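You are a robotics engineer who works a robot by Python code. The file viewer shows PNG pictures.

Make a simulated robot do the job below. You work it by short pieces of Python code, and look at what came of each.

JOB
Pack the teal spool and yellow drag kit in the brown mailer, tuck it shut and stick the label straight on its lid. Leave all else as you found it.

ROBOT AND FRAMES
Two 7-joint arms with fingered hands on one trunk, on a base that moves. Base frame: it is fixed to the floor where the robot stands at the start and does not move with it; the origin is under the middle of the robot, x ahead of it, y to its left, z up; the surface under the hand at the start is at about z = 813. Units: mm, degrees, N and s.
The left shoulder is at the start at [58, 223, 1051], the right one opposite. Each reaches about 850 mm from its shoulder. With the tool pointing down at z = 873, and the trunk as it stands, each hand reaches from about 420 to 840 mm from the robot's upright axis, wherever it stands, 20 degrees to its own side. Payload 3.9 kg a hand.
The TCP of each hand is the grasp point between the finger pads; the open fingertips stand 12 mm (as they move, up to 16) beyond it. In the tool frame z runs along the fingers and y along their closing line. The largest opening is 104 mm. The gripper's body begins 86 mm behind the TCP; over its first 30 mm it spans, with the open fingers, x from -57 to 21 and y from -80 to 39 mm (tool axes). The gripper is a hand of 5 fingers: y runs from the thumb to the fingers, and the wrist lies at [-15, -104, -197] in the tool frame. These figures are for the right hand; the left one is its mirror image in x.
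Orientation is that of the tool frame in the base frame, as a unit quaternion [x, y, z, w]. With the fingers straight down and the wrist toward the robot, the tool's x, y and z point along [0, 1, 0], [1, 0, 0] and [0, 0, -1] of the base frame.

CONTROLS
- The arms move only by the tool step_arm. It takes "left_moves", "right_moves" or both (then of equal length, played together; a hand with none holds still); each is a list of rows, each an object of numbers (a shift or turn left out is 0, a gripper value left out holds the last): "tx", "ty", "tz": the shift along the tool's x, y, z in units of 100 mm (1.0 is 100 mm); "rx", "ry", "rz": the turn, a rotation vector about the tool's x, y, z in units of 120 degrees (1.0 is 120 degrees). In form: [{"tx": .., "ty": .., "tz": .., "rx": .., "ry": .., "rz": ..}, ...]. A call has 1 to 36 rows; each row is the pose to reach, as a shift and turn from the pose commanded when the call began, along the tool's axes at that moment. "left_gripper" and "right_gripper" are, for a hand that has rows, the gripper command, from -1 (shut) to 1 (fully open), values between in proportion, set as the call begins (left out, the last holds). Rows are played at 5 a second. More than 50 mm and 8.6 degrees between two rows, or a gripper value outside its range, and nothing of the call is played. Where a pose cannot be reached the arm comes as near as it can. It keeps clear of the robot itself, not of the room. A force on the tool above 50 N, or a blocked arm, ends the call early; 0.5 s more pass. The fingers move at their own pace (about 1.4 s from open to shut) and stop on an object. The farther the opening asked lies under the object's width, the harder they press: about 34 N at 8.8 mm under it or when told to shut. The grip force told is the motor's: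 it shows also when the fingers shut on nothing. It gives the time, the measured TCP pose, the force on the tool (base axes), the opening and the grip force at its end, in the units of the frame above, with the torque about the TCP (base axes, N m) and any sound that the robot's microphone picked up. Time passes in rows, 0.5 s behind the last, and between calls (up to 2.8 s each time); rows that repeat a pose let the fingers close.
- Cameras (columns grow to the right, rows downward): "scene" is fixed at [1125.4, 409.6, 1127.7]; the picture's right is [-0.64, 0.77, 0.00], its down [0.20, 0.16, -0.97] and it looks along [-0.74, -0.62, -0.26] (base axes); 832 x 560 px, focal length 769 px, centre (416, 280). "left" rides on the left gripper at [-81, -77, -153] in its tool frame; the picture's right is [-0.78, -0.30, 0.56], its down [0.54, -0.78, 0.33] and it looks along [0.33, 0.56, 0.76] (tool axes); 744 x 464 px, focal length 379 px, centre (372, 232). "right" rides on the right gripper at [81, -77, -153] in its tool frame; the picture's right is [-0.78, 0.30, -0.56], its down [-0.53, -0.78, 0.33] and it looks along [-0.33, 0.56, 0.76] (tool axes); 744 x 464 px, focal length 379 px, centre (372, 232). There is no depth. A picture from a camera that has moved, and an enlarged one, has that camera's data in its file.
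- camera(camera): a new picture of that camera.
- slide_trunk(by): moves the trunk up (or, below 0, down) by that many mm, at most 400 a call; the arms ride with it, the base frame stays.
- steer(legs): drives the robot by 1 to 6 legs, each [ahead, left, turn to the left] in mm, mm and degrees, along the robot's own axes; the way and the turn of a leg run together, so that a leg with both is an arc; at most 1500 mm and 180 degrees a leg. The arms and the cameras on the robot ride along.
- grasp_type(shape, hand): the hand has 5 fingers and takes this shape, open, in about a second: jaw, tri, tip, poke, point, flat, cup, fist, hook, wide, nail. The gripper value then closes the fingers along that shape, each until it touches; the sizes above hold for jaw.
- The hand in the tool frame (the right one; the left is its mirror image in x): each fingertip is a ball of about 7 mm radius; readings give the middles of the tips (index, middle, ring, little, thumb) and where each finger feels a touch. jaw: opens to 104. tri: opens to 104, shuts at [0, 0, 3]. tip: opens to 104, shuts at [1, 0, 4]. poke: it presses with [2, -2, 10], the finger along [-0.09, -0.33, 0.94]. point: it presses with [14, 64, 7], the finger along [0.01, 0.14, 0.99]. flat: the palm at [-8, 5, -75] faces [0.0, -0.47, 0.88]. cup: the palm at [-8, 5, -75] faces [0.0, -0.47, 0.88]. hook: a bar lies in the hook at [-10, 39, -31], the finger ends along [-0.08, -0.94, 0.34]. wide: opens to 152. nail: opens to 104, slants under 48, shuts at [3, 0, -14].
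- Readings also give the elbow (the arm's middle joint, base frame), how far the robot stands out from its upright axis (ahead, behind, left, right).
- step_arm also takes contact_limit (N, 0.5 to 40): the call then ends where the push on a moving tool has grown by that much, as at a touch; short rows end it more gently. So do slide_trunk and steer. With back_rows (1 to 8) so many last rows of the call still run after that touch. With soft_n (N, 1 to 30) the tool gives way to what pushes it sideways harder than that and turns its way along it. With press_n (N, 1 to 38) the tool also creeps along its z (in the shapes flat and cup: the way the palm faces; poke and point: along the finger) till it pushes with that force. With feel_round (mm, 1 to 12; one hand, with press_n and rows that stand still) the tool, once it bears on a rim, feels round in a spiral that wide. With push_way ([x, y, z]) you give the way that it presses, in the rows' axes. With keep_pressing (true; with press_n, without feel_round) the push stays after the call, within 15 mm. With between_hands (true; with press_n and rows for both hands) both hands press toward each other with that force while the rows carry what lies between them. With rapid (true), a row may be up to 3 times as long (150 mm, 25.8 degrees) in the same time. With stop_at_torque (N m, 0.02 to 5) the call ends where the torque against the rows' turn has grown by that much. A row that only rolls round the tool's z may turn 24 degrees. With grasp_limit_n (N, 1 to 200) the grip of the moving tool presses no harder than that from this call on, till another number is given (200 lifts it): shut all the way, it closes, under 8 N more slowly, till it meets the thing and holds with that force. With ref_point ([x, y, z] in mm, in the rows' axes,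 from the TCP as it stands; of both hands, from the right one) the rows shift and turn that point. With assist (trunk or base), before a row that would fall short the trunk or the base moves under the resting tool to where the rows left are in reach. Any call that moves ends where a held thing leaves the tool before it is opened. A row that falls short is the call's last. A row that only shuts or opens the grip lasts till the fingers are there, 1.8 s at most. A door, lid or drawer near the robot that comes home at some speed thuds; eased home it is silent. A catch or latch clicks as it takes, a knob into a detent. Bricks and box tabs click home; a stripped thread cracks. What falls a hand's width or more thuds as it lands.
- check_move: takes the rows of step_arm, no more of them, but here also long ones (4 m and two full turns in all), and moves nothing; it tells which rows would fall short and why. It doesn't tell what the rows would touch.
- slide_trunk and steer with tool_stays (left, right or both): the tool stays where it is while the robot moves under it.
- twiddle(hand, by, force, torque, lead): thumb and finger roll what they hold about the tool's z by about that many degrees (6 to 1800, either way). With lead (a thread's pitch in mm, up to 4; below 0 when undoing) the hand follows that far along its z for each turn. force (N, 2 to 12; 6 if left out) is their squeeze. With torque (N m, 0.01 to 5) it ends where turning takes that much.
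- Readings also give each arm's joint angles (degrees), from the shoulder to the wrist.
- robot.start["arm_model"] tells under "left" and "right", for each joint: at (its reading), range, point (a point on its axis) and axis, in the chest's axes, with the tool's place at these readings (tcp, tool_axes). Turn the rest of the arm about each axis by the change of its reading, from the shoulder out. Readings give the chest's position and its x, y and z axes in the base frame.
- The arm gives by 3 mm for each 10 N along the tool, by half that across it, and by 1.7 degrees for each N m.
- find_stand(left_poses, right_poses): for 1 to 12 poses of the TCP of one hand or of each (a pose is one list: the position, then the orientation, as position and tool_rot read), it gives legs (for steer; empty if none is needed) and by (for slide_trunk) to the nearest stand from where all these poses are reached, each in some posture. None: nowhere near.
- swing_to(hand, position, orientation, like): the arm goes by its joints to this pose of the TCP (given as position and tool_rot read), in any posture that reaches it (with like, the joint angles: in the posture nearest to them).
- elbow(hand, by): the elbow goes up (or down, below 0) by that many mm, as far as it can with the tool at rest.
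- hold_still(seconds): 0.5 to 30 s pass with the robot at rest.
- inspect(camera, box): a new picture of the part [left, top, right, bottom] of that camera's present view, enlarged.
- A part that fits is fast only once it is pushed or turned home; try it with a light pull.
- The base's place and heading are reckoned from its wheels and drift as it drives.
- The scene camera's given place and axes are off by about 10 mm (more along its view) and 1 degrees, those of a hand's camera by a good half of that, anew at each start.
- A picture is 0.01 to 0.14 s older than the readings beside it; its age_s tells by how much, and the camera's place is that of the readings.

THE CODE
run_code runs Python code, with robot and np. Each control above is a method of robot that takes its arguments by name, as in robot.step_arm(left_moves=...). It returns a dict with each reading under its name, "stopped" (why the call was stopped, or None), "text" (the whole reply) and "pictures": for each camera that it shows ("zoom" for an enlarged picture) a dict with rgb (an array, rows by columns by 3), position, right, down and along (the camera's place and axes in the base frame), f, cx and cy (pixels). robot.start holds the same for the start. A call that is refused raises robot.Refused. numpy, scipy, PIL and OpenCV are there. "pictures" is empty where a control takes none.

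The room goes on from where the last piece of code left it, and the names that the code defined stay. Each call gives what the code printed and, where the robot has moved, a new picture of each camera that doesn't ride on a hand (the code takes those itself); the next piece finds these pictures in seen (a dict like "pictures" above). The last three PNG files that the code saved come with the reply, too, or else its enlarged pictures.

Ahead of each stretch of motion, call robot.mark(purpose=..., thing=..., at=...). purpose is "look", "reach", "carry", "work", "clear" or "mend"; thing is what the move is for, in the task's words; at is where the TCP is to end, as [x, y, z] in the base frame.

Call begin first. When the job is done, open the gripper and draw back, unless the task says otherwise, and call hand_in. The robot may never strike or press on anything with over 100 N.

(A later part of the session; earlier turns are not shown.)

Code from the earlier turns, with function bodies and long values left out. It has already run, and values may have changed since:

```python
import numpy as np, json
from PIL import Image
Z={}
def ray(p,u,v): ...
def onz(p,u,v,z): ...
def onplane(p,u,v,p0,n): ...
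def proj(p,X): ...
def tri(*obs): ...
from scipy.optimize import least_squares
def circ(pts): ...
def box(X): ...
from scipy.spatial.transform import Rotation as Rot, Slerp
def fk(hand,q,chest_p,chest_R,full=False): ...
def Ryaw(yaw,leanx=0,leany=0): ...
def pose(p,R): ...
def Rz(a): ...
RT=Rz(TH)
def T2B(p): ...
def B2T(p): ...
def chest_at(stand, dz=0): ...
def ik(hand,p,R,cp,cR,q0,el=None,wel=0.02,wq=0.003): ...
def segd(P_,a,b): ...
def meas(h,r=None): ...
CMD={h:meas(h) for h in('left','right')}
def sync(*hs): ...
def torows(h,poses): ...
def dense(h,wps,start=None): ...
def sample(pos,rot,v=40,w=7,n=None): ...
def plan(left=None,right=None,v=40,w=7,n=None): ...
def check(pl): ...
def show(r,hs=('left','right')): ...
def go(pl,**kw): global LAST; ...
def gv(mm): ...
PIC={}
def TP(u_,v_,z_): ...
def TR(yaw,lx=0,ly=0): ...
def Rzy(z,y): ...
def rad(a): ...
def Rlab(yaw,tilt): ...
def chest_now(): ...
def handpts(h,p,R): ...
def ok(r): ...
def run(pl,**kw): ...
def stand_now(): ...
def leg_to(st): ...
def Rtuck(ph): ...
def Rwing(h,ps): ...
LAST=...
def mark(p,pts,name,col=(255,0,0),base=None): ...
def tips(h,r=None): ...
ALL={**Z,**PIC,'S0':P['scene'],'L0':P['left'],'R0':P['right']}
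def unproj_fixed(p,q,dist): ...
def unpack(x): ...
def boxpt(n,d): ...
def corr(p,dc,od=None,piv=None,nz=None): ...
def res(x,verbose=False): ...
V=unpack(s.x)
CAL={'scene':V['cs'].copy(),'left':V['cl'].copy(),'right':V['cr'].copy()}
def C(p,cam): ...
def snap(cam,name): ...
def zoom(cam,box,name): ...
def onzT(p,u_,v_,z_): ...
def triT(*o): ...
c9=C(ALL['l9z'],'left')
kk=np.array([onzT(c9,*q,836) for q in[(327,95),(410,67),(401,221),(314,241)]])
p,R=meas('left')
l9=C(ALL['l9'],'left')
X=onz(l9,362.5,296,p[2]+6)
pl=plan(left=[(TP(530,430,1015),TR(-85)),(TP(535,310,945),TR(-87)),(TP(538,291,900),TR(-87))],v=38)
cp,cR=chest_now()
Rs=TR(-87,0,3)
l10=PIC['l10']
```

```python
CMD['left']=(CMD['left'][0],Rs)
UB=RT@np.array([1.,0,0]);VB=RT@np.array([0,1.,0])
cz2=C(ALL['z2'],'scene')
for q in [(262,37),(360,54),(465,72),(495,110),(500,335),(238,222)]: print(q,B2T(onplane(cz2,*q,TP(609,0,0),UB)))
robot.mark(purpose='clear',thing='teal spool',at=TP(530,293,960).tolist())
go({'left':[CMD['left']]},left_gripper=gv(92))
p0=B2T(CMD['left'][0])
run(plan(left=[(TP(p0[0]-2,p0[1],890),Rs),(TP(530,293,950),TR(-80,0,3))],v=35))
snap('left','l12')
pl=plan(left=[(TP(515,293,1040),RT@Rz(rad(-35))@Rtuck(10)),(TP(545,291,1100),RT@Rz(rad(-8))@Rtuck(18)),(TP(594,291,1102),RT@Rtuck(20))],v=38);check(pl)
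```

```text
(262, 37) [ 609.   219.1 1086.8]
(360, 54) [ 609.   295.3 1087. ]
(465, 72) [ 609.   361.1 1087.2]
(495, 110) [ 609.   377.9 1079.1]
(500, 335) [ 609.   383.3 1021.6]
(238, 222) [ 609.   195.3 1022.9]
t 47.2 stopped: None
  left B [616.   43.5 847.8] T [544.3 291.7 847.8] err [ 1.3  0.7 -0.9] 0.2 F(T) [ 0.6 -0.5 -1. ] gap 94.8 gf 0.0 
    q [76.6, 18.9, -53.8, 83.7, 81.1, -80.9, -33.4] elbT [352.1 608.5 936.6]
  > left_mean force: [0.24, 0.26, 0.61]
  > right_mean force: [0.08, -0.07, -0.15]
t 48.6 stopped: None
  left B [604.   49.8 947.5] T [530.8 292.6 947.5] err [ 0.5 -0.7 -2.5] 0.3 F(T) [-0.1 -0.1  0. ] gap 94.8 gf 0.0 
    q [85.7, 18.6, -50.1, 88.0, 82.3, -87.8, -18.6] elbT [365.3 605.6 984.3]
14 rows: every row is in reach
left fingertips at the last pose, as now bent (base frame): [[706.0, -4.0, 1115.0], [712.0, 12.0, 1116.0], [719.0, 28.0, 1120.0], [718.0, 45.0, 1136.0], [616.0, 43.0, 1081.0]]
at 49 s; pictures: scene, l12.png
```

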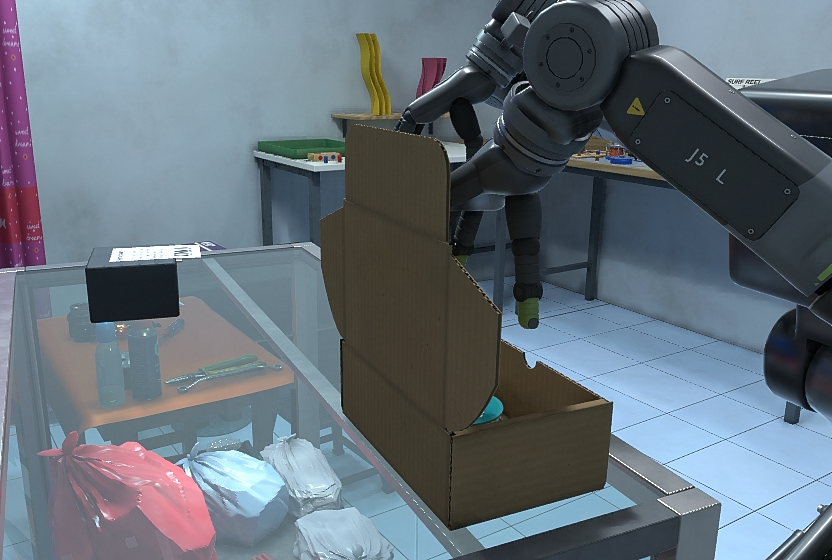

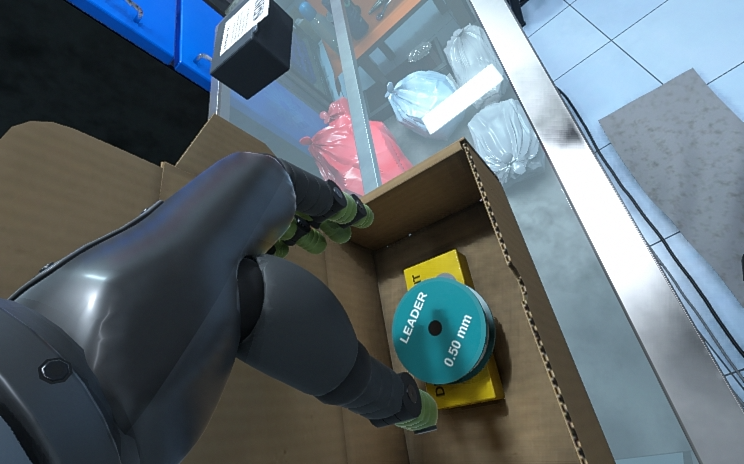

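```python
robot.mark(purpose='reach',thing='tuck flap of the mailer',at=TP(608,291,1062).tolist())
pl=plan(left=[(TP(515,293,1040),RT@Rz(rad(-35))@Rtuck(10)),(TP(548,291,1100),RT@Rz(rad(-8))@Rtuck(15)),(TP(602,291,1103),RT@Rtuck(15))],v=38)
run(pl,left_gripper=gv(48));print(LAST['left_fingertips'])
snap('left','l13')
```

```text
t 51.9 stopped: None
  left B [ 667.8   17.5 1104.1] T [ 602.2  289.2 1104.1] err [-0.6 -1.7  1.1] 0.4 F(T) [-0.7  0.4  0. ] gap 47.3 gf 0.1 
    q [113.8, 11.8, -67.6, 84.2, 51.3, -97.3, 62.5] elbT [ 375.   565.9 1132.1]
[[-6.1, 31.6, 3.5], [11.2, 31.2, 4.5], [28.1, 32.5, 0.2], [43.5, 34.4, -12.6], [-0.3, -32.2, 3.5]]
at 52 s; pictures: scene, l13.png
```

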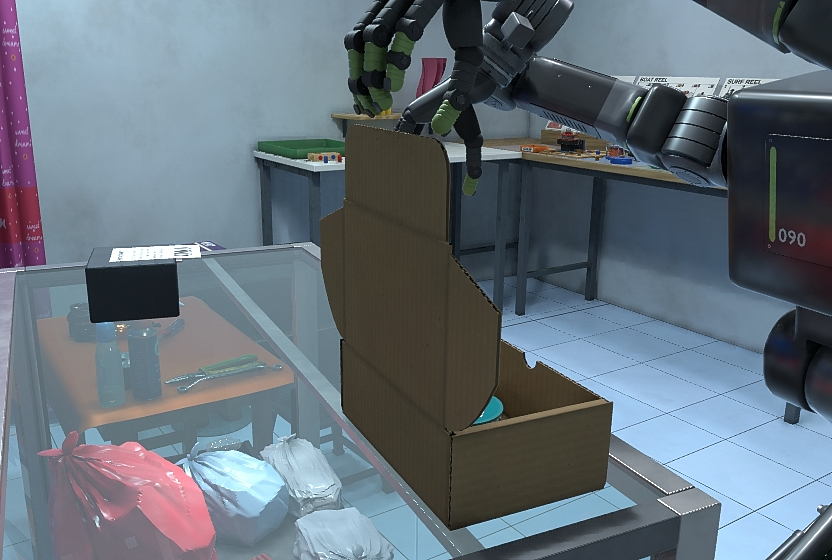

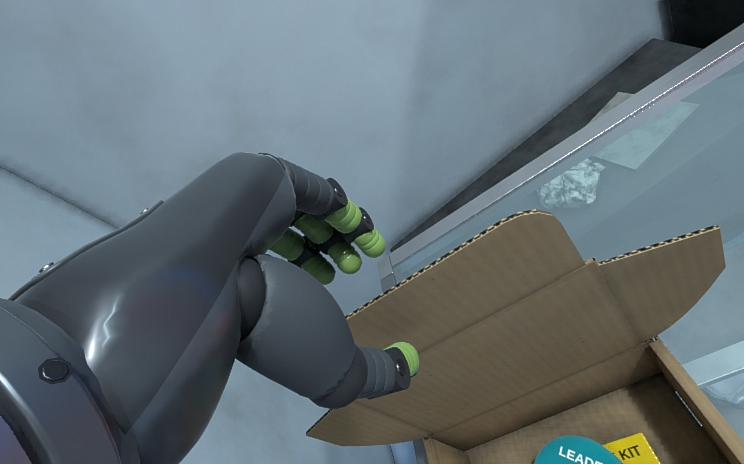

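```python
l13=PIC['l13']
print([onzT(l13,*q,1087) for q in[(350,316),(440,260),(520,214)]],'lidR',onzT(l13,592,261,1021),'wtR',onzT(l13,719,228,992),'wtL',onzT(l13,306,434,992),'BR',onzT(l13,657,338,887.5))
CR=np.array([610.5,291,1021.5])
def tuckpose(ph,phh,r_=36,off=0):
    d=np.array([-np.sin(rad(ph)),0,np.cos(rad(ph))]);n=np.array([np.cos(rad(ph)),0,np.sin(rad(ph))]);R=Rtuck(phh)
    tip=CR+d*r_+n*off
    return T2B(tip-R[:,2]*3.5),RT@R
wp=[tuckpose(5,15)]+[tuckpose(a,min(85,a+10)) for a in (20,35,50,65,80)]
check(plan(left=wp,v=12,w=6))
for w_ in wp: print(B2T(w_[0]))
```

```text
[array([ 617.3,  317.8, 1087. ]), array([ 617.8,  255.8, 1087. ]), array([ 616.1,  210.6, 1087. ])] lidR [ 617.1  193.4 1021. ] wtR [616.5 129.5 992. ] wtL [617.2 448.1 992. ] BR [616.7 181.  887.5]
17 rows: every row is in reach
left fingertips at the last pose, as now bent (base frame): [[644.0, 24.0, 1060.0], [651.0, 40.0, 1059.0], [655.0, 57.0, 1060.0], [650.0, 75.0, 1063.0], [641.0, 32.0, 996.0]]
[ 606.5  291.  1060.7]
[ 596.4  291.  1058.4]
[ 587.4  291.  1053.5]
[ 579.9  291.  1046.4]
[ 574.5  291.  1037.6]
[ 571.6  291.  1028.1]
at 52 s; pictures: scene
```

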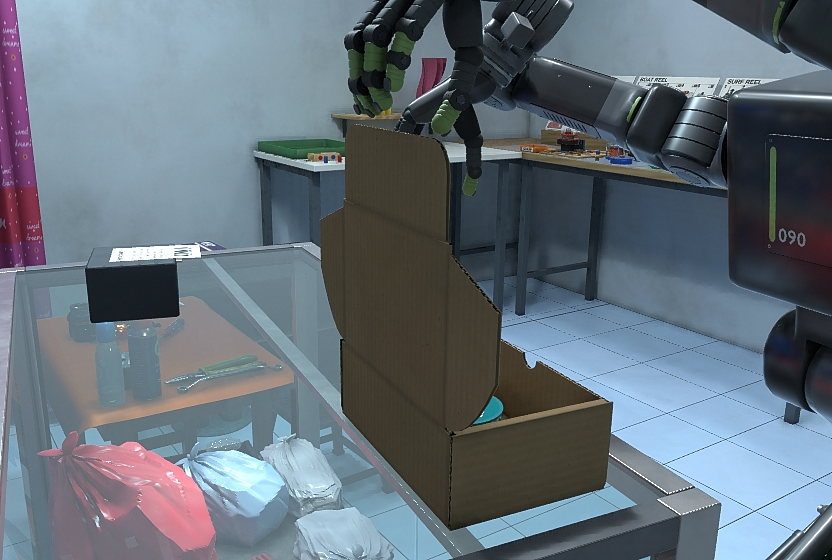

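```python
CR=np.array([614,290,1021.5])
run(plan(left=[tuckpose(3,13)],v=25))
r=go({'left':[CMD['left']]},left_gripper=-1,grasp_limit_n=18);print(r['left_fingertips'])
snap('left','l14')
if not r['stopped']:
    robot.mark(purpose='work',thing='tuck flap of the mailer',at=tuckpose(78,85)[0].tolist())
    run(plan(left=[tuckpose(a,min(85,a+10)) for a in (20,35,50,65,78)],v=12,w=6))
    snap('left','l15');zoom('scene',[300,100,660,400],'s15')
```

```text
t 53.2 stopped: None
  left B [ 675.5   14.1 1060.9] T [ 610.6  289.2 1060.9] err [-1.  -0.4  0. ] 0.1 F(T) [-0.2  0.4  0.2] gap 47.3 gf 0.0 
    q [109.1, 12.6, -68.9, 85.4, 49.5, -95.2, 63.5] elbT [ 378.7  569.1 1105.4]
t 55.4 stopped: None
  left B [ 677.3   14.7 1059.2] T [ 612.   290.5 1059.2] err [ 0.8  0.2 -1.7] 0.2 F(T) [0.2 0.2 0.4] gap 0.1 gf 17.7 
    q [109.1, 12.6, -68.9, 85.4, 49.5, -95.2, 63.3] elbT [ 378.7  569.1 1105.4]
  > left_mean force: [0.07, 0.0, -0.03]
  > left_touch: [[-7.9, -1.6, 3.5], [10.4, -2.4, 2.5], [27.0, -3.0, -1.6], [42.3, -1.8, -13.2], [-0.3, -5.7, 4.2]]
  > right_mean force: [0.08, 0.11, 0.08]
[[-7.7, 2.0, 4.7], [9.8, 3.4, 2.4], [28.0, 2.7, 0.0], [42.9, 3.2, -12.4], [-0.7, -9.3, 2.9]]
t 58.5 stopped: None
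  left B [ 640.7   30.1 1031.6] T [ 572.3  289.6 1031.6] err [-2.9  0.9  2.3] 0.5 F(T) [-0.8 -2.1  6.8] gap 0.1 gf 18.3 
    q [97.3, 17.6, -107.1, 111.8, -39.2, -102.8, 100.1] elbT [ 376.4  597.3 1031.6]
  > left_touch: [[-5.7, -1.1, 3.7], [10.3, -2.4, 2.7], [27.9, -1.8, 0.2], [42.6, -1.0, -13.5], [0.2, -3.4, 2.6]]
at 59 s; pictures: scene, l14.png, l15.png, s15.png
```

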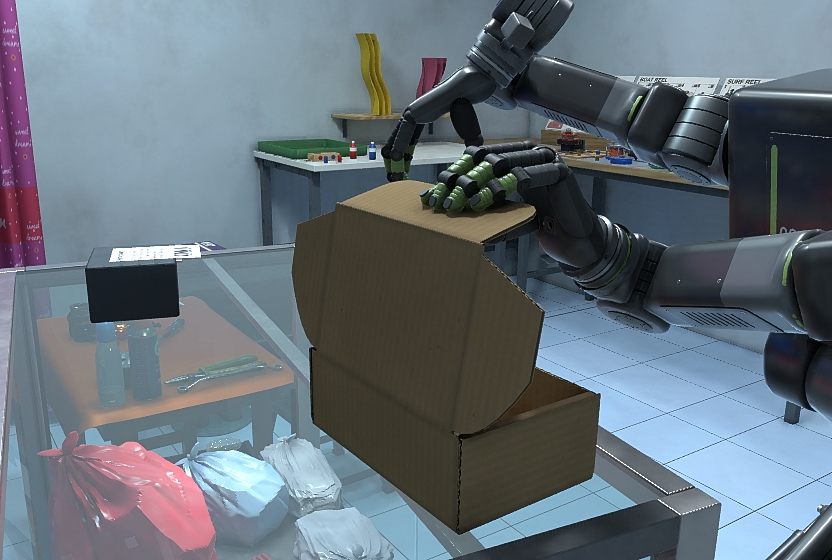

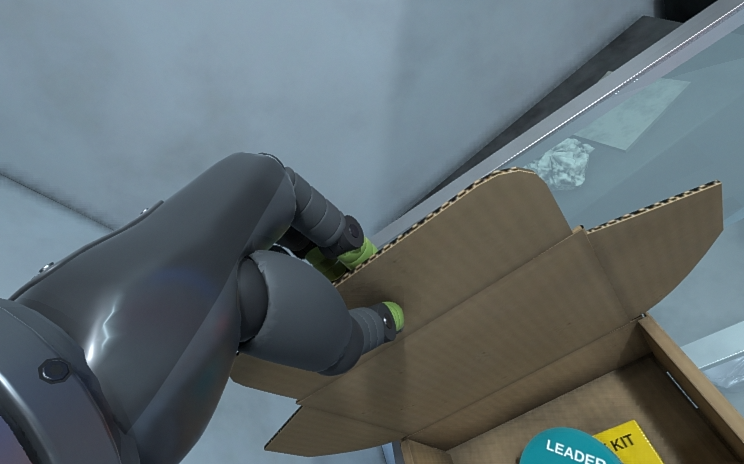

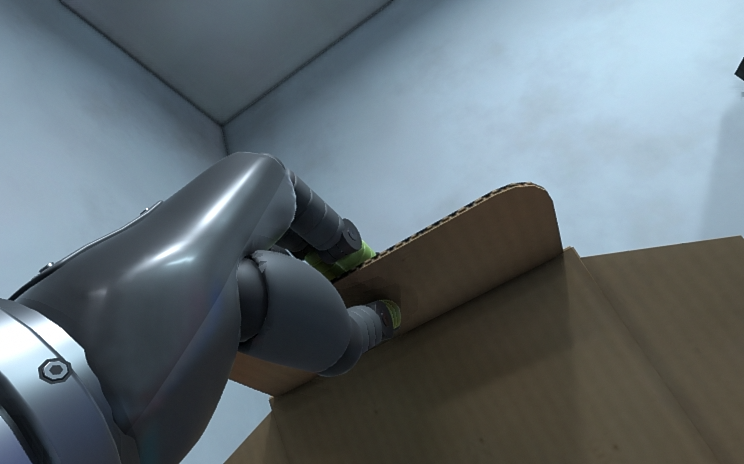

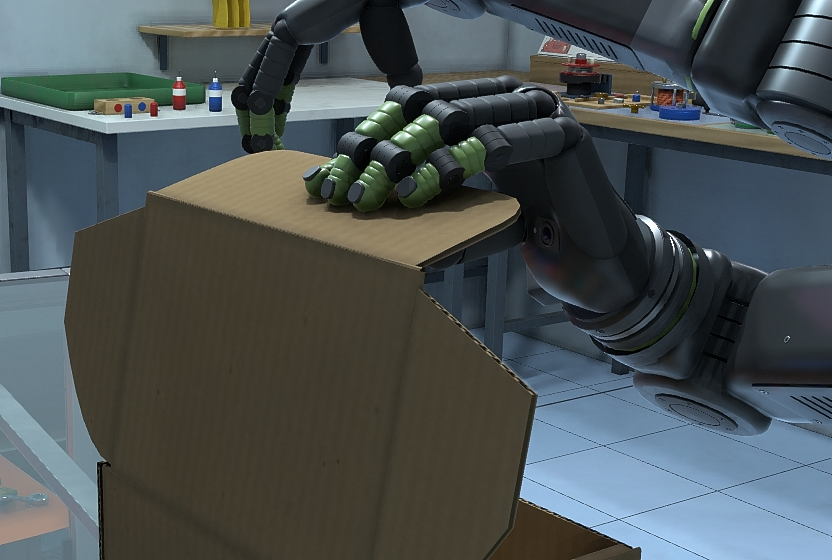

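```python
DM=dict(hw=108,D=138.7,z0=814,rim=887.5,lw=96,L=134,ww=61.5,wb=98,s1=104.5,s2=58.2,s3=126.3,T=65.5,tw=92)
def mpt(n,s):
    """s: u,v,yaw,lid,tuck,wingL,wingR -> table frame"""
    d=DM;th=rad(s[3]);H=np.array([-1.5,0,d['rim']])
    e=np.array([-np.sin(th),0,np.cos(th)]);nin=np.array([-np.cos(th),0,-np.sin(th)]);Y=np.array([0,1.,0])
    if isinstance(n,tuple):
        k,a,b=n[:3]
        if k=='lid': X=H+e*a+Y*b
        elif k=='tuck': X=H+e*d['L']+(e*np.cos(rad(s[4]))+nin*np.sin(rad(s[4])))*a+Y*b
        elif k=='wL': X=H+e*a+Y*d['wb']+(Y*np.cos(rad(s[5]))+nin*np.sin(rad(s[5])))*b
        elif k=='wR': X=H+e*a-Y*d['wb']+(-Y*np.cos(rad(s[6]))+nin*np.sin(rad(s[6])))*b
        elif k=='box': X=np.array(n[1:],float)
        return np.r_[s[:2],0]+Rz(rad(s[2]))@X
    hw,D,z0,t=d['hw'],d['D'],d['z0'],d['rim']
    N=dict(BLb=('box',0,hw,z0),BLt=('box',0,hw,t),FLt=('box',-D,hw,t),FLb=('box',-D,hw,z0),BRb=('box',0,-hw,z0),BRt=('box',0,-hw,t),FRt=('box',-D,-hw,t),FRb=('box',-D,-hw,z0),notch=('box',-D+1.5,0,t-12),
      lidL=('lid',d['L'],d['lw']),lidR=('lid',d['L'],-d['lw']),wt=('wL',d['s1'],d['ww']),wm=('wL',d['s2'],d['ww']),wtR=('wR',d['s1'],d['ww']),wmR=('wR',d['s2'],d['ww']),
      tkL=('tuck',d['T'],70),tkR=('tuck',d['T'],-70),tkL2=('tuck',d['T']-8,87),tkR2=('tuck',d['T']-8,-87))
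    return mpt(N[n],s)
def fit(obs,s0,fix=(),verbose=True):
    s0=np.array(s0,float)
    def f(s):
        o=[]
        for p,pts in obs:
            for n,q in pts.items():
                X=T2B(mpt(n,s));o+=list((proj(p,X)-q)/p['f']*np.linalg.norm(X-p['position']))
        w=np.full(7,0.003);w[list(fix)]=30
        return np.r_[o,(s-s0)*w]
    r=least_squares(f,s0,loss='soft_l1',f_scale=1.5)
    if verbose: print('state',r.x,'rms',np.sqrt(np.mean(r.fun[:-7]**2)).round(1),'max',np.abs(r.fun[:-7]).max().round(1))
    return r.x
def draw(p,s,name):
    import cv2
    im=np.ascontiguousarray(p['rgb']).copy();d=DM
    wing=lambda k:[(k,2,0),(k,10,15),(k,31,37),(k,d['s2'],d['ww']),(k,d['s1'],d['ww']),(k,d['s3'],0)]
    L=[['BLb','BLt','FLt','FLb','BLb','BRb','BRt','FRt','FRb','BRb'],['FLt','FRt'],['FLb','FRb'],[('lid',0,96),'lidL','lidR',('lid',0,-96),('lid',0,96)],wing('wL'),wing('wR'),[('tuck',0,92),('tuck',45,92),'tkL2','tkL','tkR','tkR2',('tuck',45,-92),('tuck',0,-92)]]
    for l in L:
        q=np.array([proj(p,T2B(mpt(n,s))) for n in l])
        if np.abs(q).max()<1e4: cv2.polylines(im,[(q*8).astype(np.int32)],False,(255,40,40),1,cv2.LINE_AA,3)
    Image.fromarray(im).save(name+'.png')
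SC=C(seen['scene'],'scene');s15=Z['s15'];l15=PIC['l15']
ST=fit([(SC,dict(BLb=(460,533),FLb=(593,478),FLt=(599,394),BLt=(459,435),BRb=(312,421),BRt=(310,348))),(s15,dict(lidL=(423,269),lidR=(148,192),wt=(536,393),wtR=(76,232),wm=(514,527),wmR=(65,320),tkL2=(519,208))),(l15,dict(lidR=(572,247),lidL=(272,398),wtR=(741,236),tkR2=(545,188)))],[614,290,0,10,70,0,0])
draw(SC,ST,'d1');draw(l15,ST,'d2');print(LAST['left_torque'])
```

```text
state [628.3 296.    9.7   9.3  67.5   2.9  -2. ] rms 1.5 max 4.1
[0.13, -0.03, 0.1]
at 59 s; pictures: d1.png, d2.png
```

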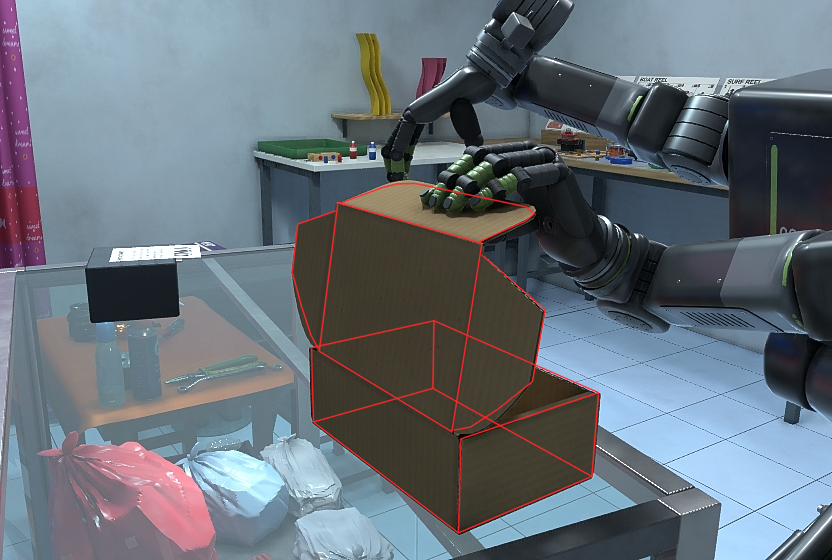

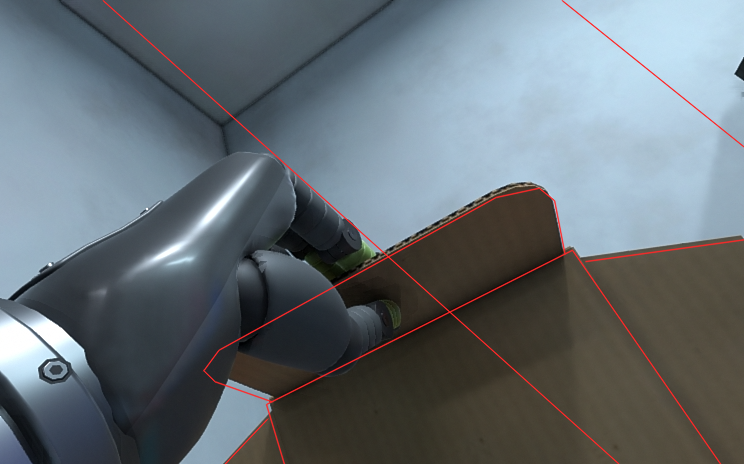

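```python
def tuckpush(s,ph,phh,r_,yf,off=8.5,b=0,lid=None):
    s=np.array(s,float);s[4]=ph
    if lid is not None: s[3]=lid
    X=mpt(('tuck',r_,b),s);a=rad(s[3]+ph);Ry=Rz(rad(s[2]));n=Ry@np.array([np.cos(a),0,np.sin(a)]);R=Ry@Rtuck(phh)
    return T2B(X+n*off-R[:,1]*yf-R[:,2]*3.5),RT@R
print([B2T(x) for x in tips('left')],mpt(('tuck',0,0),ST))
w1=tuckpush(ST,75,80,33,27,lid=8);w2=tuckpush(ST,90,78,33,27,lid=7);w3=tuckpush(ST,103,76,33,27,lid=5)
print(B2T(w1[0]),B2T(w2[0]),B2T(w3[0]))
pl={'left':plan(left=[w1],n=4)['left']+[w1,(w1[0]*.5+w2[0]*.5,w1[1]),w2,(w2[0]*.5+w3[0]*.5,w2[1]),w3]}
run(pl,left_gripper=gv(40));print(LAST['left_fingertips'])
snap('left','l16');zoom('scene',[270,150,630,540],'s16')
```

```text
[array([ 576.2,  283.7, 1033.8]), array([ 577.6,  301.1, 1034.8]), array([ 574. ,  317.1, 1034.9]), array([ 561. ,  332.1, 1037.1]), array([ 573.6,  289.7, 1022.1])] [ 605.4  292.1 1019.7]
[ 569.2  285.9 1006.7] [568.5 285.8 999.2] [572.  286.4 993.5]
t 60.8 stopped: None
  left B [637.7  28.7 996.5] T [570.1 287.1 996.5] err [-1.4  1.4  3. ] 0.5 F(T) [-1.3  0.1  5.4] gap 40.9 gf 0.0 
    q [81.2, 12.8, -91.2, 108.5, -43.1, -103.9, 83.2] elbT [367.6 569.9 945.7]
  > left_touch: [[-6.1, 22.3, 5.6], [10.9, 22.8, 5.3], [28.5, 21.1, 2.7], -, -]
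[[-5.2, 28.0, 4.1], [10.4, 28.1, 4.2], [28.0, 26.5, 0.6], [43.4, 30.2, -11.7], [0.0, -28.4, 2.7]]
at 61 s; pictures: scene, l16.png, s16.png
```

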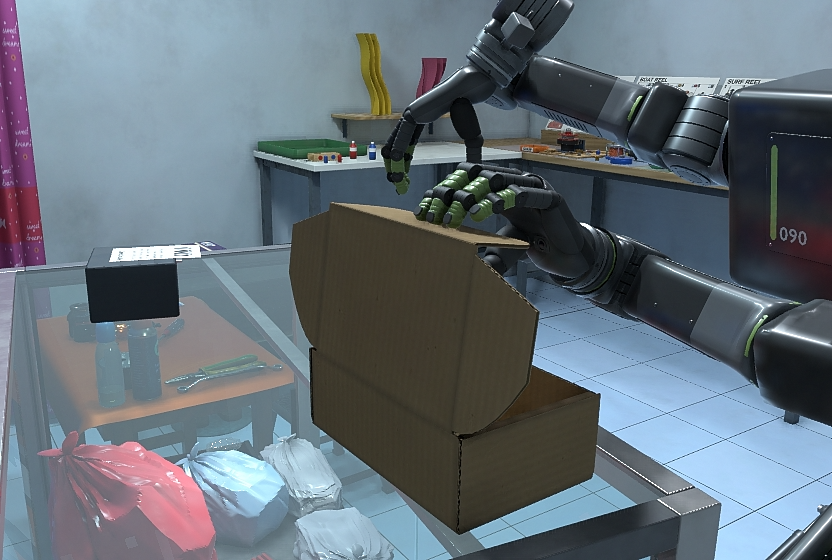

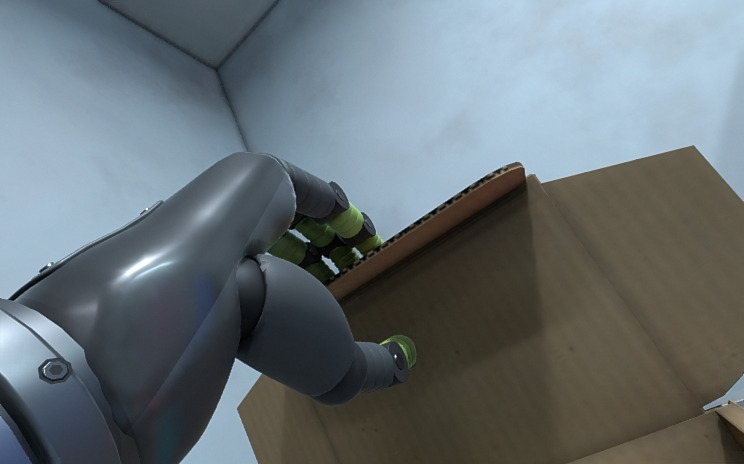

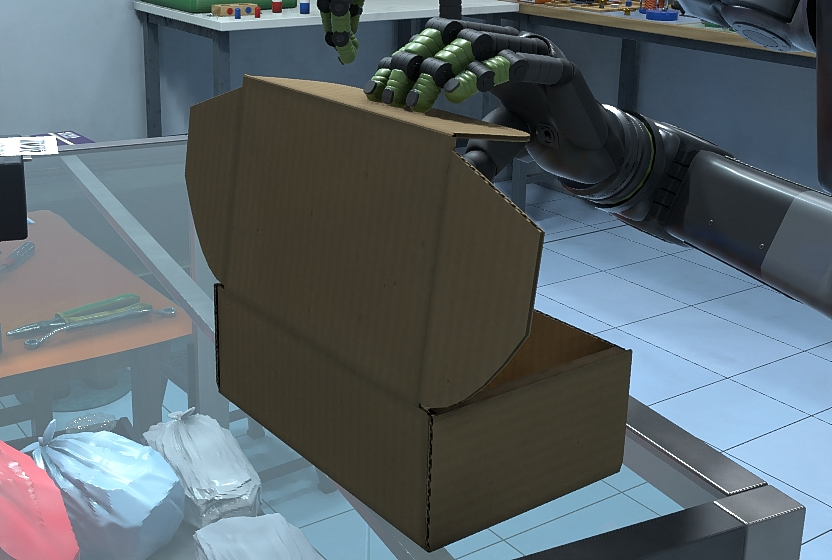

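```python
s16=Z['s16']
ST=fit([(s16,dict(BLb=(428,551),FLb=(621,469),FLt=(631,350),BLt=(431,412),BRb=(219,391),BRt=(216,285),lidL=(455,137),lidR=(245,75),wt=(543,232),wtR=(190,106),wm=(531,331),tkL2=(528,137))),(PIC['l16'],dict(lidR=(536,175),wtR=(694,146),tkR2=(519,164),BRt=(722,404)))],ST)
p,R=CMD['left']
robot.mark(purpose='clear',thing='tuck flap of the mailer',at=(p+T2B([-5,0,34])).tolist())
run(plan(left=[(p+T2B([0,0,18]),R),(p+T2B([-6,0,36]),R)],v=12))
snap('left','l17');zoom('scene',[270,150,630,540],'s17')
```

```text
state [629.1 297.9  10.1   7.1  93.5   1.1  -1.6] rms 2.0 max 9.2
t 62.2 stopped: None
  left B [ 633.4   30.8 1030.4] T [ 565.4  287.2 1030.4] err [-0.2  1.   0.9] 0.3 F(T) [ 0.6 -0.6 -0.1] gap 40.0 gf 0.1 
    q [81.3, 12.5, -85.4, 111.4, -42.0, -102.7, 76.7] elbT [367.1 567.2 945.9]
  > left_touch: [-, -, -, [43.3, 23.8, -12.3], -]
at 62 s; pictures: scene, l17.png, s17.png
```

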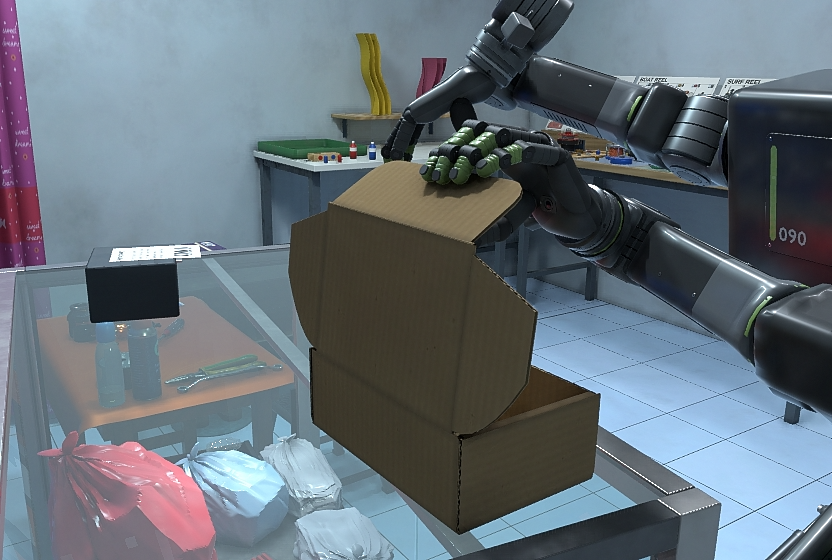

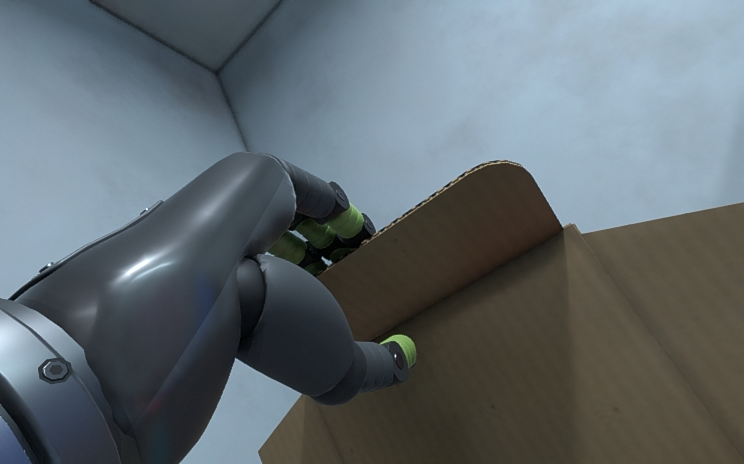

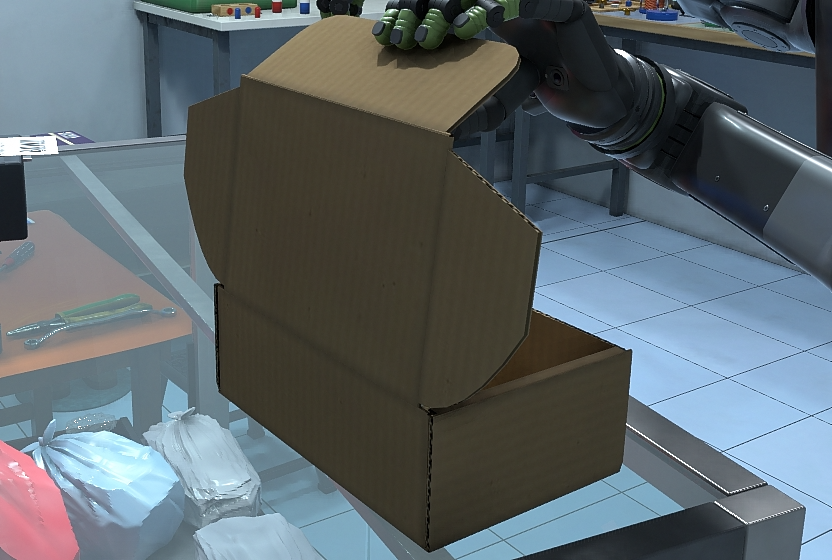

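```python
s17=Z['s17']
ST=fit([(s17,dict(BLb=(428,551),FLb=(621,469),FLt=(631,350),BLt=(431,412),BRb=(219,391),BRt=(216,285),lidL=(451,135),lidR=(242,75),wt=(540,232),wtR=(188,106),wm=(529,331),tkL2=(519,55))),(PIC['l17'],dict(lidR=(574,225),tkR2=(520,165),lidL=(302,394),wt=(258,452)))],ST)
draw(s17,ST,'d1');print(LAST['text'])
```

```text
state [628.7 298.   10.    6.   54.4  -1.3  -1.6] rms 2.1 max 9.8
time: 62.2
left_position: [633.4, 30.8, 1030.4]
left_tool_rot: [0.625, 0.482, 0.377, 0.485]
left_force: [0.3, -0.8, -0.1]
left_torque: [0.02, -0.03, -0.02]
left_finger_gap: 40.0
left_gripper_force: 0.1
left_shape: jaw
left_fingertips: [[-6.1, 26.0, 4.3], [10.6, 26.6, 3.8], [28.0, 26.5, 0.6], [43.4, 30.2, -11.7], [0.0, -28.4, 2.7]]
left_touch: [-, -, -, [43.3, 23.8, -12.3], -]
left_joint angles: [81.3, 12.5, -85.4, 111.4, -42.0, -102.7, 76.7]
left_elbow: [567.0, 367.4, 945.9]
right_position: [404.1, -160.1, 1001.5]
right_tool_rot: [0.954, 0.299, 0.001, 0.0]
right_force: [0.4, 0.8, -0.1]
right_torque: [-0.02, 0.04, 0.02]
right_finger_gap: 64.5
right_gripper_force: 0.0
right_shape: jaw
right_fingertips: [[5.7, 39.6, 3.6], [-11.7, 40.0, 4.3], [-27.7, 39.3, 0.9], [-43.5, 41.0, -12.0], [-0.5, -39.9, 2.3]]
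right_joint angles: [129.0, 61.2, -90.8, 127.2, 78.7, -104.3, 90.8]
right_elbow: [105.4, -270.9, 1133.6]
left joints allow a turn about the tool's z of: [230.0, -70.0]
trunk travel left (down, up): [-173.0, 218.0]
robot x, y, heading: [123.8, 272.0, -24.3]
stands out: [589.0, 424.0, 331.0, 565.0]
chest position: [139.3, 258.7, 1055.3]
chest axes: [[0.8974, -0.4068, -0.171], [0.4131, 0.9107, 0.0015], [0.1551, -0.072, 0.9853]]
at 62 s; pictures: d1.png
```

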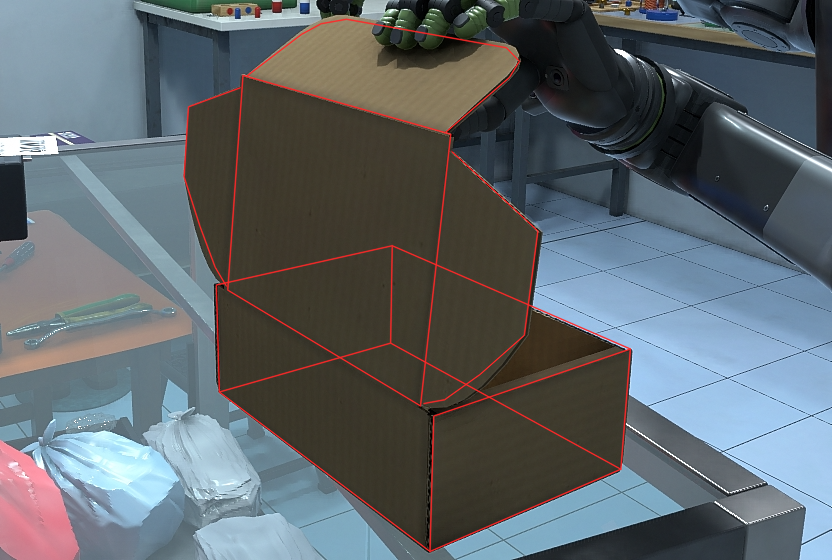

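```python
def Rlid(th): return Rot.from_euler('y',-th,degrees=True).as_matrix()
def Rhand(h,s,chi,pitch,th=None):
    sg=1 if h=='left' else -1
    R0=Rzy([0,-sg*np.cos(rad(pitch)),-np.sin(rad(pitch))],[1,0,0])
    return Rz(rad(s[2]))@Rlid(s[3] if th is None else th)@Rz(rad(sg*chi))@R0
def wingn(h,s):
    sg=1 if h=='left' else -1;ps=s[5 if sg>0 else 6]
    return Rz(rad(s[2]))@Rlid(s[3])@Rz(rad(sg*ps))@np.array([1.,0,0])
def wingpose(h,s,ss,w,chi,pitch,tool,off=0,th=None):
    """put the tool-frame point `tool` (given for the right hand) at wing point (ss,w), off along its outer normal"""
    t=np.array(tool,float)*[1 if h=='right' else -1,1,1]
    R=Rhand(h,s,chi,pitch,th);X=mpt(('wL' if h=='left' else 'wR',ss,w),s)+wingn(h,s)*off
    return T2B(X-R@t),RT@R
def S_(u_=630,v_=296,yaw=0,lid=3,tuck=52,w=0): return np.array([u_,v_,yaw,lid,tuck,w,w],float)
ST[5:]=0
def seq(h,pitch):
    pin=[0,-3,3.5];idx=[6,20,4]
    return [wingpose(h,ST,93,100,0,pitch,[0,0,3.5]),wingpose(h,ST,93,38,0,pitch,[0,0,3.5]),
      wingpose(h,S_(yaw=6,lid=5,w=25),93,38,30,pitch,pin),wingpose(h,S_(yaw=2,lid=3,w=45),93,38,50,pitch,pin),wingpose(h,S_(w=60),93,38,66,pitch,pin),
      wingpose(h,S_(w=102),99,36,52,pitch,idx,8.5),wingpose(h,S_(w=100,lid=28),99,36,48,pitch,idx,8.5,th=0),wingpose(h,S_(w=98,lid=52),99,36,45,pitch,idx,8.5,th=0)]
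def rowsof(pl): return {h+'_moves':torows(h,ps) for h,ps in pl.items()}
pL,RL=CMD['left']
for pitch in (15,30,45):
    L=[(pL+T2B([-60,15,20]),RL),(TP(500,470,1030),RT@Rhand('left',ST,45,pitch))]+seq('left',pitch)
    Rr=[CMD['right'],(TP(540,60,1010),RT@Rhand('right',ST,10,pitch+20))]+seq('right',pitch)
    r=robot.check_move(**rowsof({'left':L,'right':Rr}));print(pitch,r['text'].split('\nleft fingertips')[0])
```

```text
15 left hand would fall short: row 2, 3 (row 2: joint 4 at its end (1 is at the shoulder); short by 44.0 mm and 22.0 degrees; another posture of the arm reaches the last pose; with assist the robot looks for a place from which the rows are in reach)
right hand would fall short: row 6, 7, 8, 9, 10 (row 6: joint 3, 5 at its end (1 is at the shoulder); short by 12.0 mm and 15.0 degrees; another posture of the arm reaches the last pose; with assist the robot looks for a place from which the rows are in reach)
30 every row is in reach
45 left hand would fall short: row 2 (row 2: the arm would meet the robot's body; short by 4.0 mm and 2.0 degrees; another posture of the arm reaches the last pose; with assist the robot looks for a place from which the rows are in reach)
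at 62 s; pictures: scene
```

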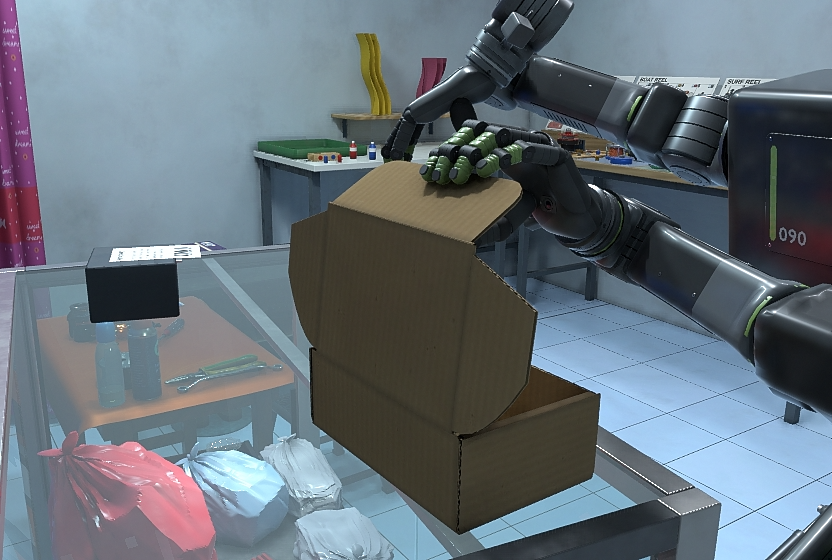

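```python
def Rmix(Ra,Rb,f): return Ra@Rot.from_rotvec(Rot.from_matrix(Ra.T@Rb).as_rotvec()*f).as_matrix()
PITCH=32
sl,sr=seq('left',PITCH),seq('right',PITCH)
wl=[(pL-RL[:,2]*45+T2B([0,8,2]),Rmix(RL,sl[0][1],0.05)),(TP(515,400,1030),Rmix(RL,sl[0][1],0.45)),(TP(550,490,1000),Rmix(RL,sl[0][1],0.85)),sl[0]]
wr=[(TP(560,50,1005),Rmix(CMD['right'][1],sr[0][1],0.6)),sr[0]]
pl=plan(left=wl,right=wr,v=38,w=7.5);n=len(pl['left']);print(n,B2T(sl[0][0]),B2T(sr[0][0]))
r=robot.check_move(**rowsof({'left':pl['left']+sl[1:],'right':pl['right']+sr[1:]}));print(r['text'])
cp,cR=chest_now()
for h,ss in(('left',sl),('right',sr)):
    q=np.array(LAST[h+'_joint angles'],float);full=pl[h][2::3]+sample(*dense(h,ss[1:],start=ss[0]),v=30,w=12)
    for p,R in full:
        q,e,er,pts=ik(h,p,R,cp,cR,q,wq=0.05);print(h[0],round(e),q.round().astype(int).tolist(),B2T(pts[3]).round(),B2T(pts[5]).round())
```

```text
14 [582.6 493.9 981.8] [652.5  98.1 981.8]
every row is in reach
left fingertips at the last pose, as now bent (base frame): [[650.0, 149.0, 920.0], [648.0, 158.0, 905.0], [643.0, 170.0, 893.0], [639.0, 188.0, 887.0], [598.0, 134.0, 915.0]]
right fingertips at the last pose, as now bent (base frame): [[569.0, -55.0, 919.0], [561.0, -59.0, 905.0], [550.0, -63.0, 892.0], [533.0, -71.0, 886.0], [537.0, 17.0, 914.0]]
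l 0 [79, 18, -78, 128, -34, -107, 75] [360. 596. 941.] [ 294.  310. 1019.]
l 0 [72, 36, -59, 140, -6, -95, 85] [310. 694. 931.] [ 295.  421. 1060.]
l 0 [65, 59, -42, 137, 26, -67, 94] [219. 789. 958.] [ 327.  534. 1082.]
l 0 [60, 66, -37, 119, 62, -43, 78] [182. 812. 971.] [ 397.  625. 1076.]
l 0 [62, 60, -39, 109, 75, -43, 67] [209. 794. 955.] [ 443.  634. 1062.]
l 0 [64, 56, -40, 109, 69, -45, 72] [227. 780. 947.] [ 448.  608. 1062.]
l 0 [64, 52, -40, 111, 59, -48, 81] [241. 767. 937.] [ 444.  578. 1061.]
l 0 [60, 48, -38, 118, 40, -58, 99] [246. 753. 917.] [ 417.  547. 1058.]
l 0 [59, 43, -38, 123, 25, -71, 111] [260. 731. 901.] [ 397.  511. 1057.]
l 0 [61, 36, -41, 124, 14, -86, 119] [284. 700. 893.] [ 387.  469. 1060.]
l 0 [64, 29, -46, 123, 4, -100, 125] [307. 663. 890.] [ 383.  425. 1062.]
l 0 [66, 24, -49, 122, -2, -107, 128] [320. 637. 889.] [ 378.  394. 1061.]
l 0 [64, 27, -48, 126, 4, -100, 124] [312. 650. 886.] [ 364.  408. 1061.]
l 0 [62, 29, -47, 131, 8, -101, 124] [302. 660. 880.] [ 344.  418. 1057.]
l 0 [58, 31, -47, 134, 8, -100, 125] [286. 674. 870.] [ 327.  428. 1042.]
l 0 [54, 34, -48, 137, 7, -96, 126] [266. 688. 859.] [ 315.  435. 1020.]
l 0 [52, 35, -49, 138, 5, -94, 126] [257. 694. 855.] [ 311.  438. 1008.]
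r 0 [125, 66, -89, 121, 79, -89, 81] [ 193. -221. 1114.] [ 363.   15. 1199.]
r 0 [118, 68, -87, 111, 85, -69, 68] [ 188. -227. 1094.] [ 407.  -37. 1182.]
r 0 [109, 65, -84, 98, 100, -53, 49] [ 209. -220. 1075.] [ 464.  -74. 1150.]
r 0 [94, 56, -72, 80, 120, -47, 23] [ 255. -191. 1034.] [ 536.  -94. 1093.]
r 0 [88, 49, -67, 72, 127, -48, 13] [ 283. -165. 1011.] [ 570.  -82. 1062.]
r 0 [89, 48, -69, 76, 125, -44, 17] [ 286. -162. 1012.] [ 565.  -55. 1062.]
r 0 [90, 49, -72, 81, 120, -38, 24] [ 285. -164. 1017.] [ 552.  -29. 1062.]
r 0 [94, 54, -80, 94, 97, -26, 55] [ 264. -184. 1030.] [ 510.  -10. 1059.]
r 0 [86, 56, -70, 104, 60, -33, 92] [ 254. -189. 1008.] [ 473.   14. 1057.]
r 0 [81, 54, -65, 112, 39, -46, 114] [ 255. -185.  990.] [ 441.   45. 1057.]
r 0 [80, 50, -64, 118, 28, -63, 128] [ 270. -171.  981.] [ 415.   83. 1059.]
r 0 [81, 44, -65, 122, 20, -81, 137] [ 294. -145.  976.] [ 396.  126. 1062.]
r 0 [82, 37, -67, 122, 15, -98, 144] [ 320. -112.  972.] [ 387.  170. 1062.]
r 0 [82, 32, -68, 122, 12, -106, 147] [334. -88. 970.] [ 376.  198. 1061.]
r 0 [82, 35, -68, 125, 15, -97, 143] [ 325. -103.  970.] [ 363.  184. 1061.]
r 0 [80, 37, -67, 130, 18, -96, 143] [ 316. -114.  965.] [ 344.  173. 1056.]
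r 0 [78, 40, -68, 134, 17, -96, 144] [ 304. -126.  957.] [ 327.  164. 1041.]
r 0 [75, 42, -70, 136, 14, -93, 145] [ 291. -136.  947.] [ 315.  157. 1020.]
r 0 [73, 43, -71, 137, 12, -92, 145] [ 285. -140.  942.] [ 311.  154. 1008.]
at 62 s; pictures: scene
```

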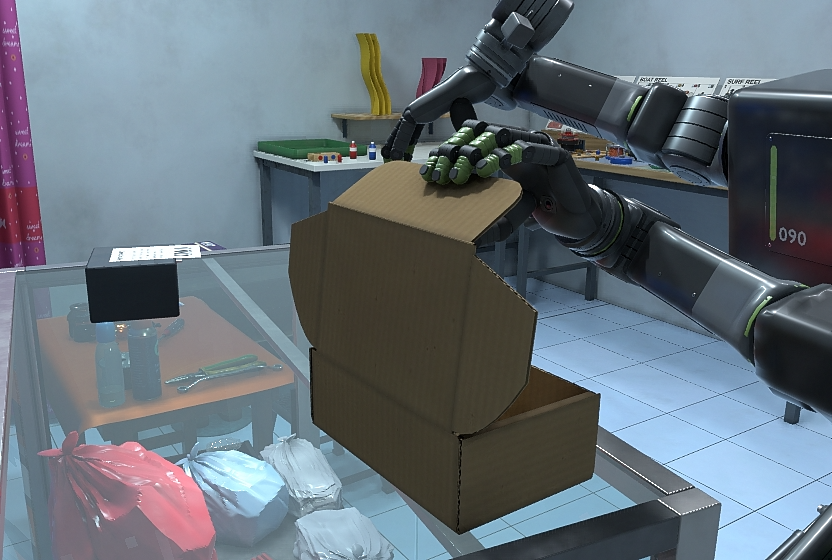

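```python
c=C(ALL['l9'],'left');print([onzT(c,*q,0).round() for q in[(338,412),(338,460)]])
c=C(ALL['l6'],'left');print([onzT(c,*q,0).round() for q in[(381,440),(381,462)]])
c=C(ALL['l1'],'left');print([onzT(c,*q,0).round() for q in[(325,268),(385,340),(480,462),(388,190)]])
im=Image.fromarray(ALL['l1']['rgb']).crop((300,240,560,464)).resize((1040,896),Image.BICUBIC);im.save('w.png')
```

```text
[array([1378.,  818.,    0.]), array([1345.,  965.,    0.])]
[array([1367.,  793.,    0.]), array([1355.,  856.,    0.])]
[array([1336., 1062.,    0.]), array([882., 990.,   0.]), array([404., 929.,   0.]), array([1392.,  621.,    0.])]
at 62 s; pictures: w.png
```

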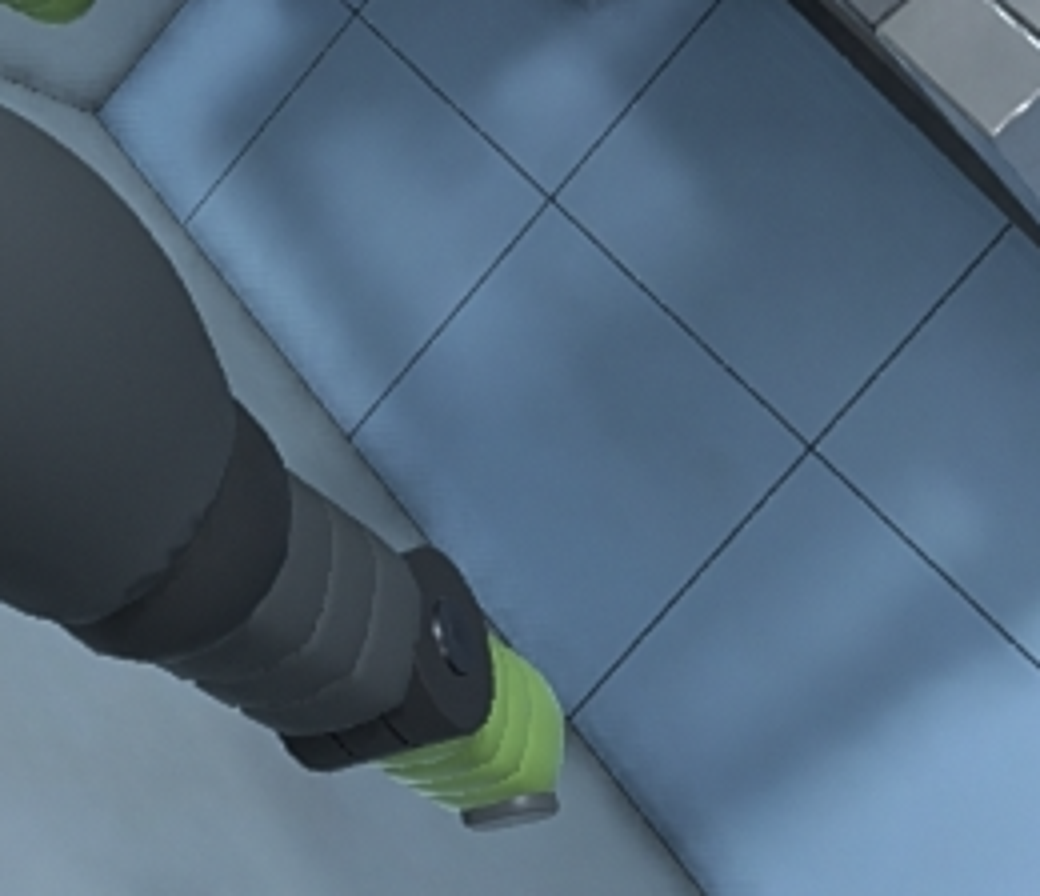

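```python
robot.mark(purpose='clear',thing='tuck flap of the mailer',at=(CMD['left'][0]+T2B([-48,-42,0])).tolist())
r=robot.steer(legs=[[-48,-42,0]]);LAST=r;sync();show(r);print(stand_now())
robot.mark(purpose='reach',thing='side wings of the mailer lid',at=sl[1][0].tolist())
for h in('left','right'):
    r=robot.grasp_type(shape='tri',hand=h);LAST=r;print(h,r[h+'_fingertips'],r[h+'_finger_gap'])
snap('left','l18')
```

```text
t 65.5 stopped: None
  left B [ 573.6   12.2 1030.2] T [ 518.4  245.8 1030.2] err [0. 0. 0.] 0.0 F(T) [-0.1  0.9  0.3] gap 40.9 gf 0.0 
    q [81.3, 12.5, -85.4, 111.3, -42.0, -102.7, 76.7] elbT [317.4 530.7 947.8]
  right B [ 344.2 -177.9 1000.3] T [ 386.9  -21.5 1000.3] err [0. 0. 0.] 0.0 F(T) [-0.5  0.2  0.2] gap 64.5 gf 0.0 
    q [129.0, 61.2, -90.8, 127.2, 78.7, -104.3, 90.8] elbT [ 161.7 -244.8 1131.4]
  > left_touch: [-, [11.4, 21.1, 2.3], -, -, -]
[-46.7 255.2  -0.4]
left [[-9.3, 58.6, 2.9], [8.9, 58.2, 5.0], [24.7, -8.0, -51.2], [35.6, -8.4, -57.0], [-0.1, -58.4, 2.3]] 101.4
right [[9.0, 58.6, 2.7], [-9.2, 57.7, 4.5], [-24.3, -6.7, -54.9], [-36.4, -9.5, -56.0], [0.5, -58.7, 2.3]] 101.5
at 67 s; pictures: scene, l18.png
```

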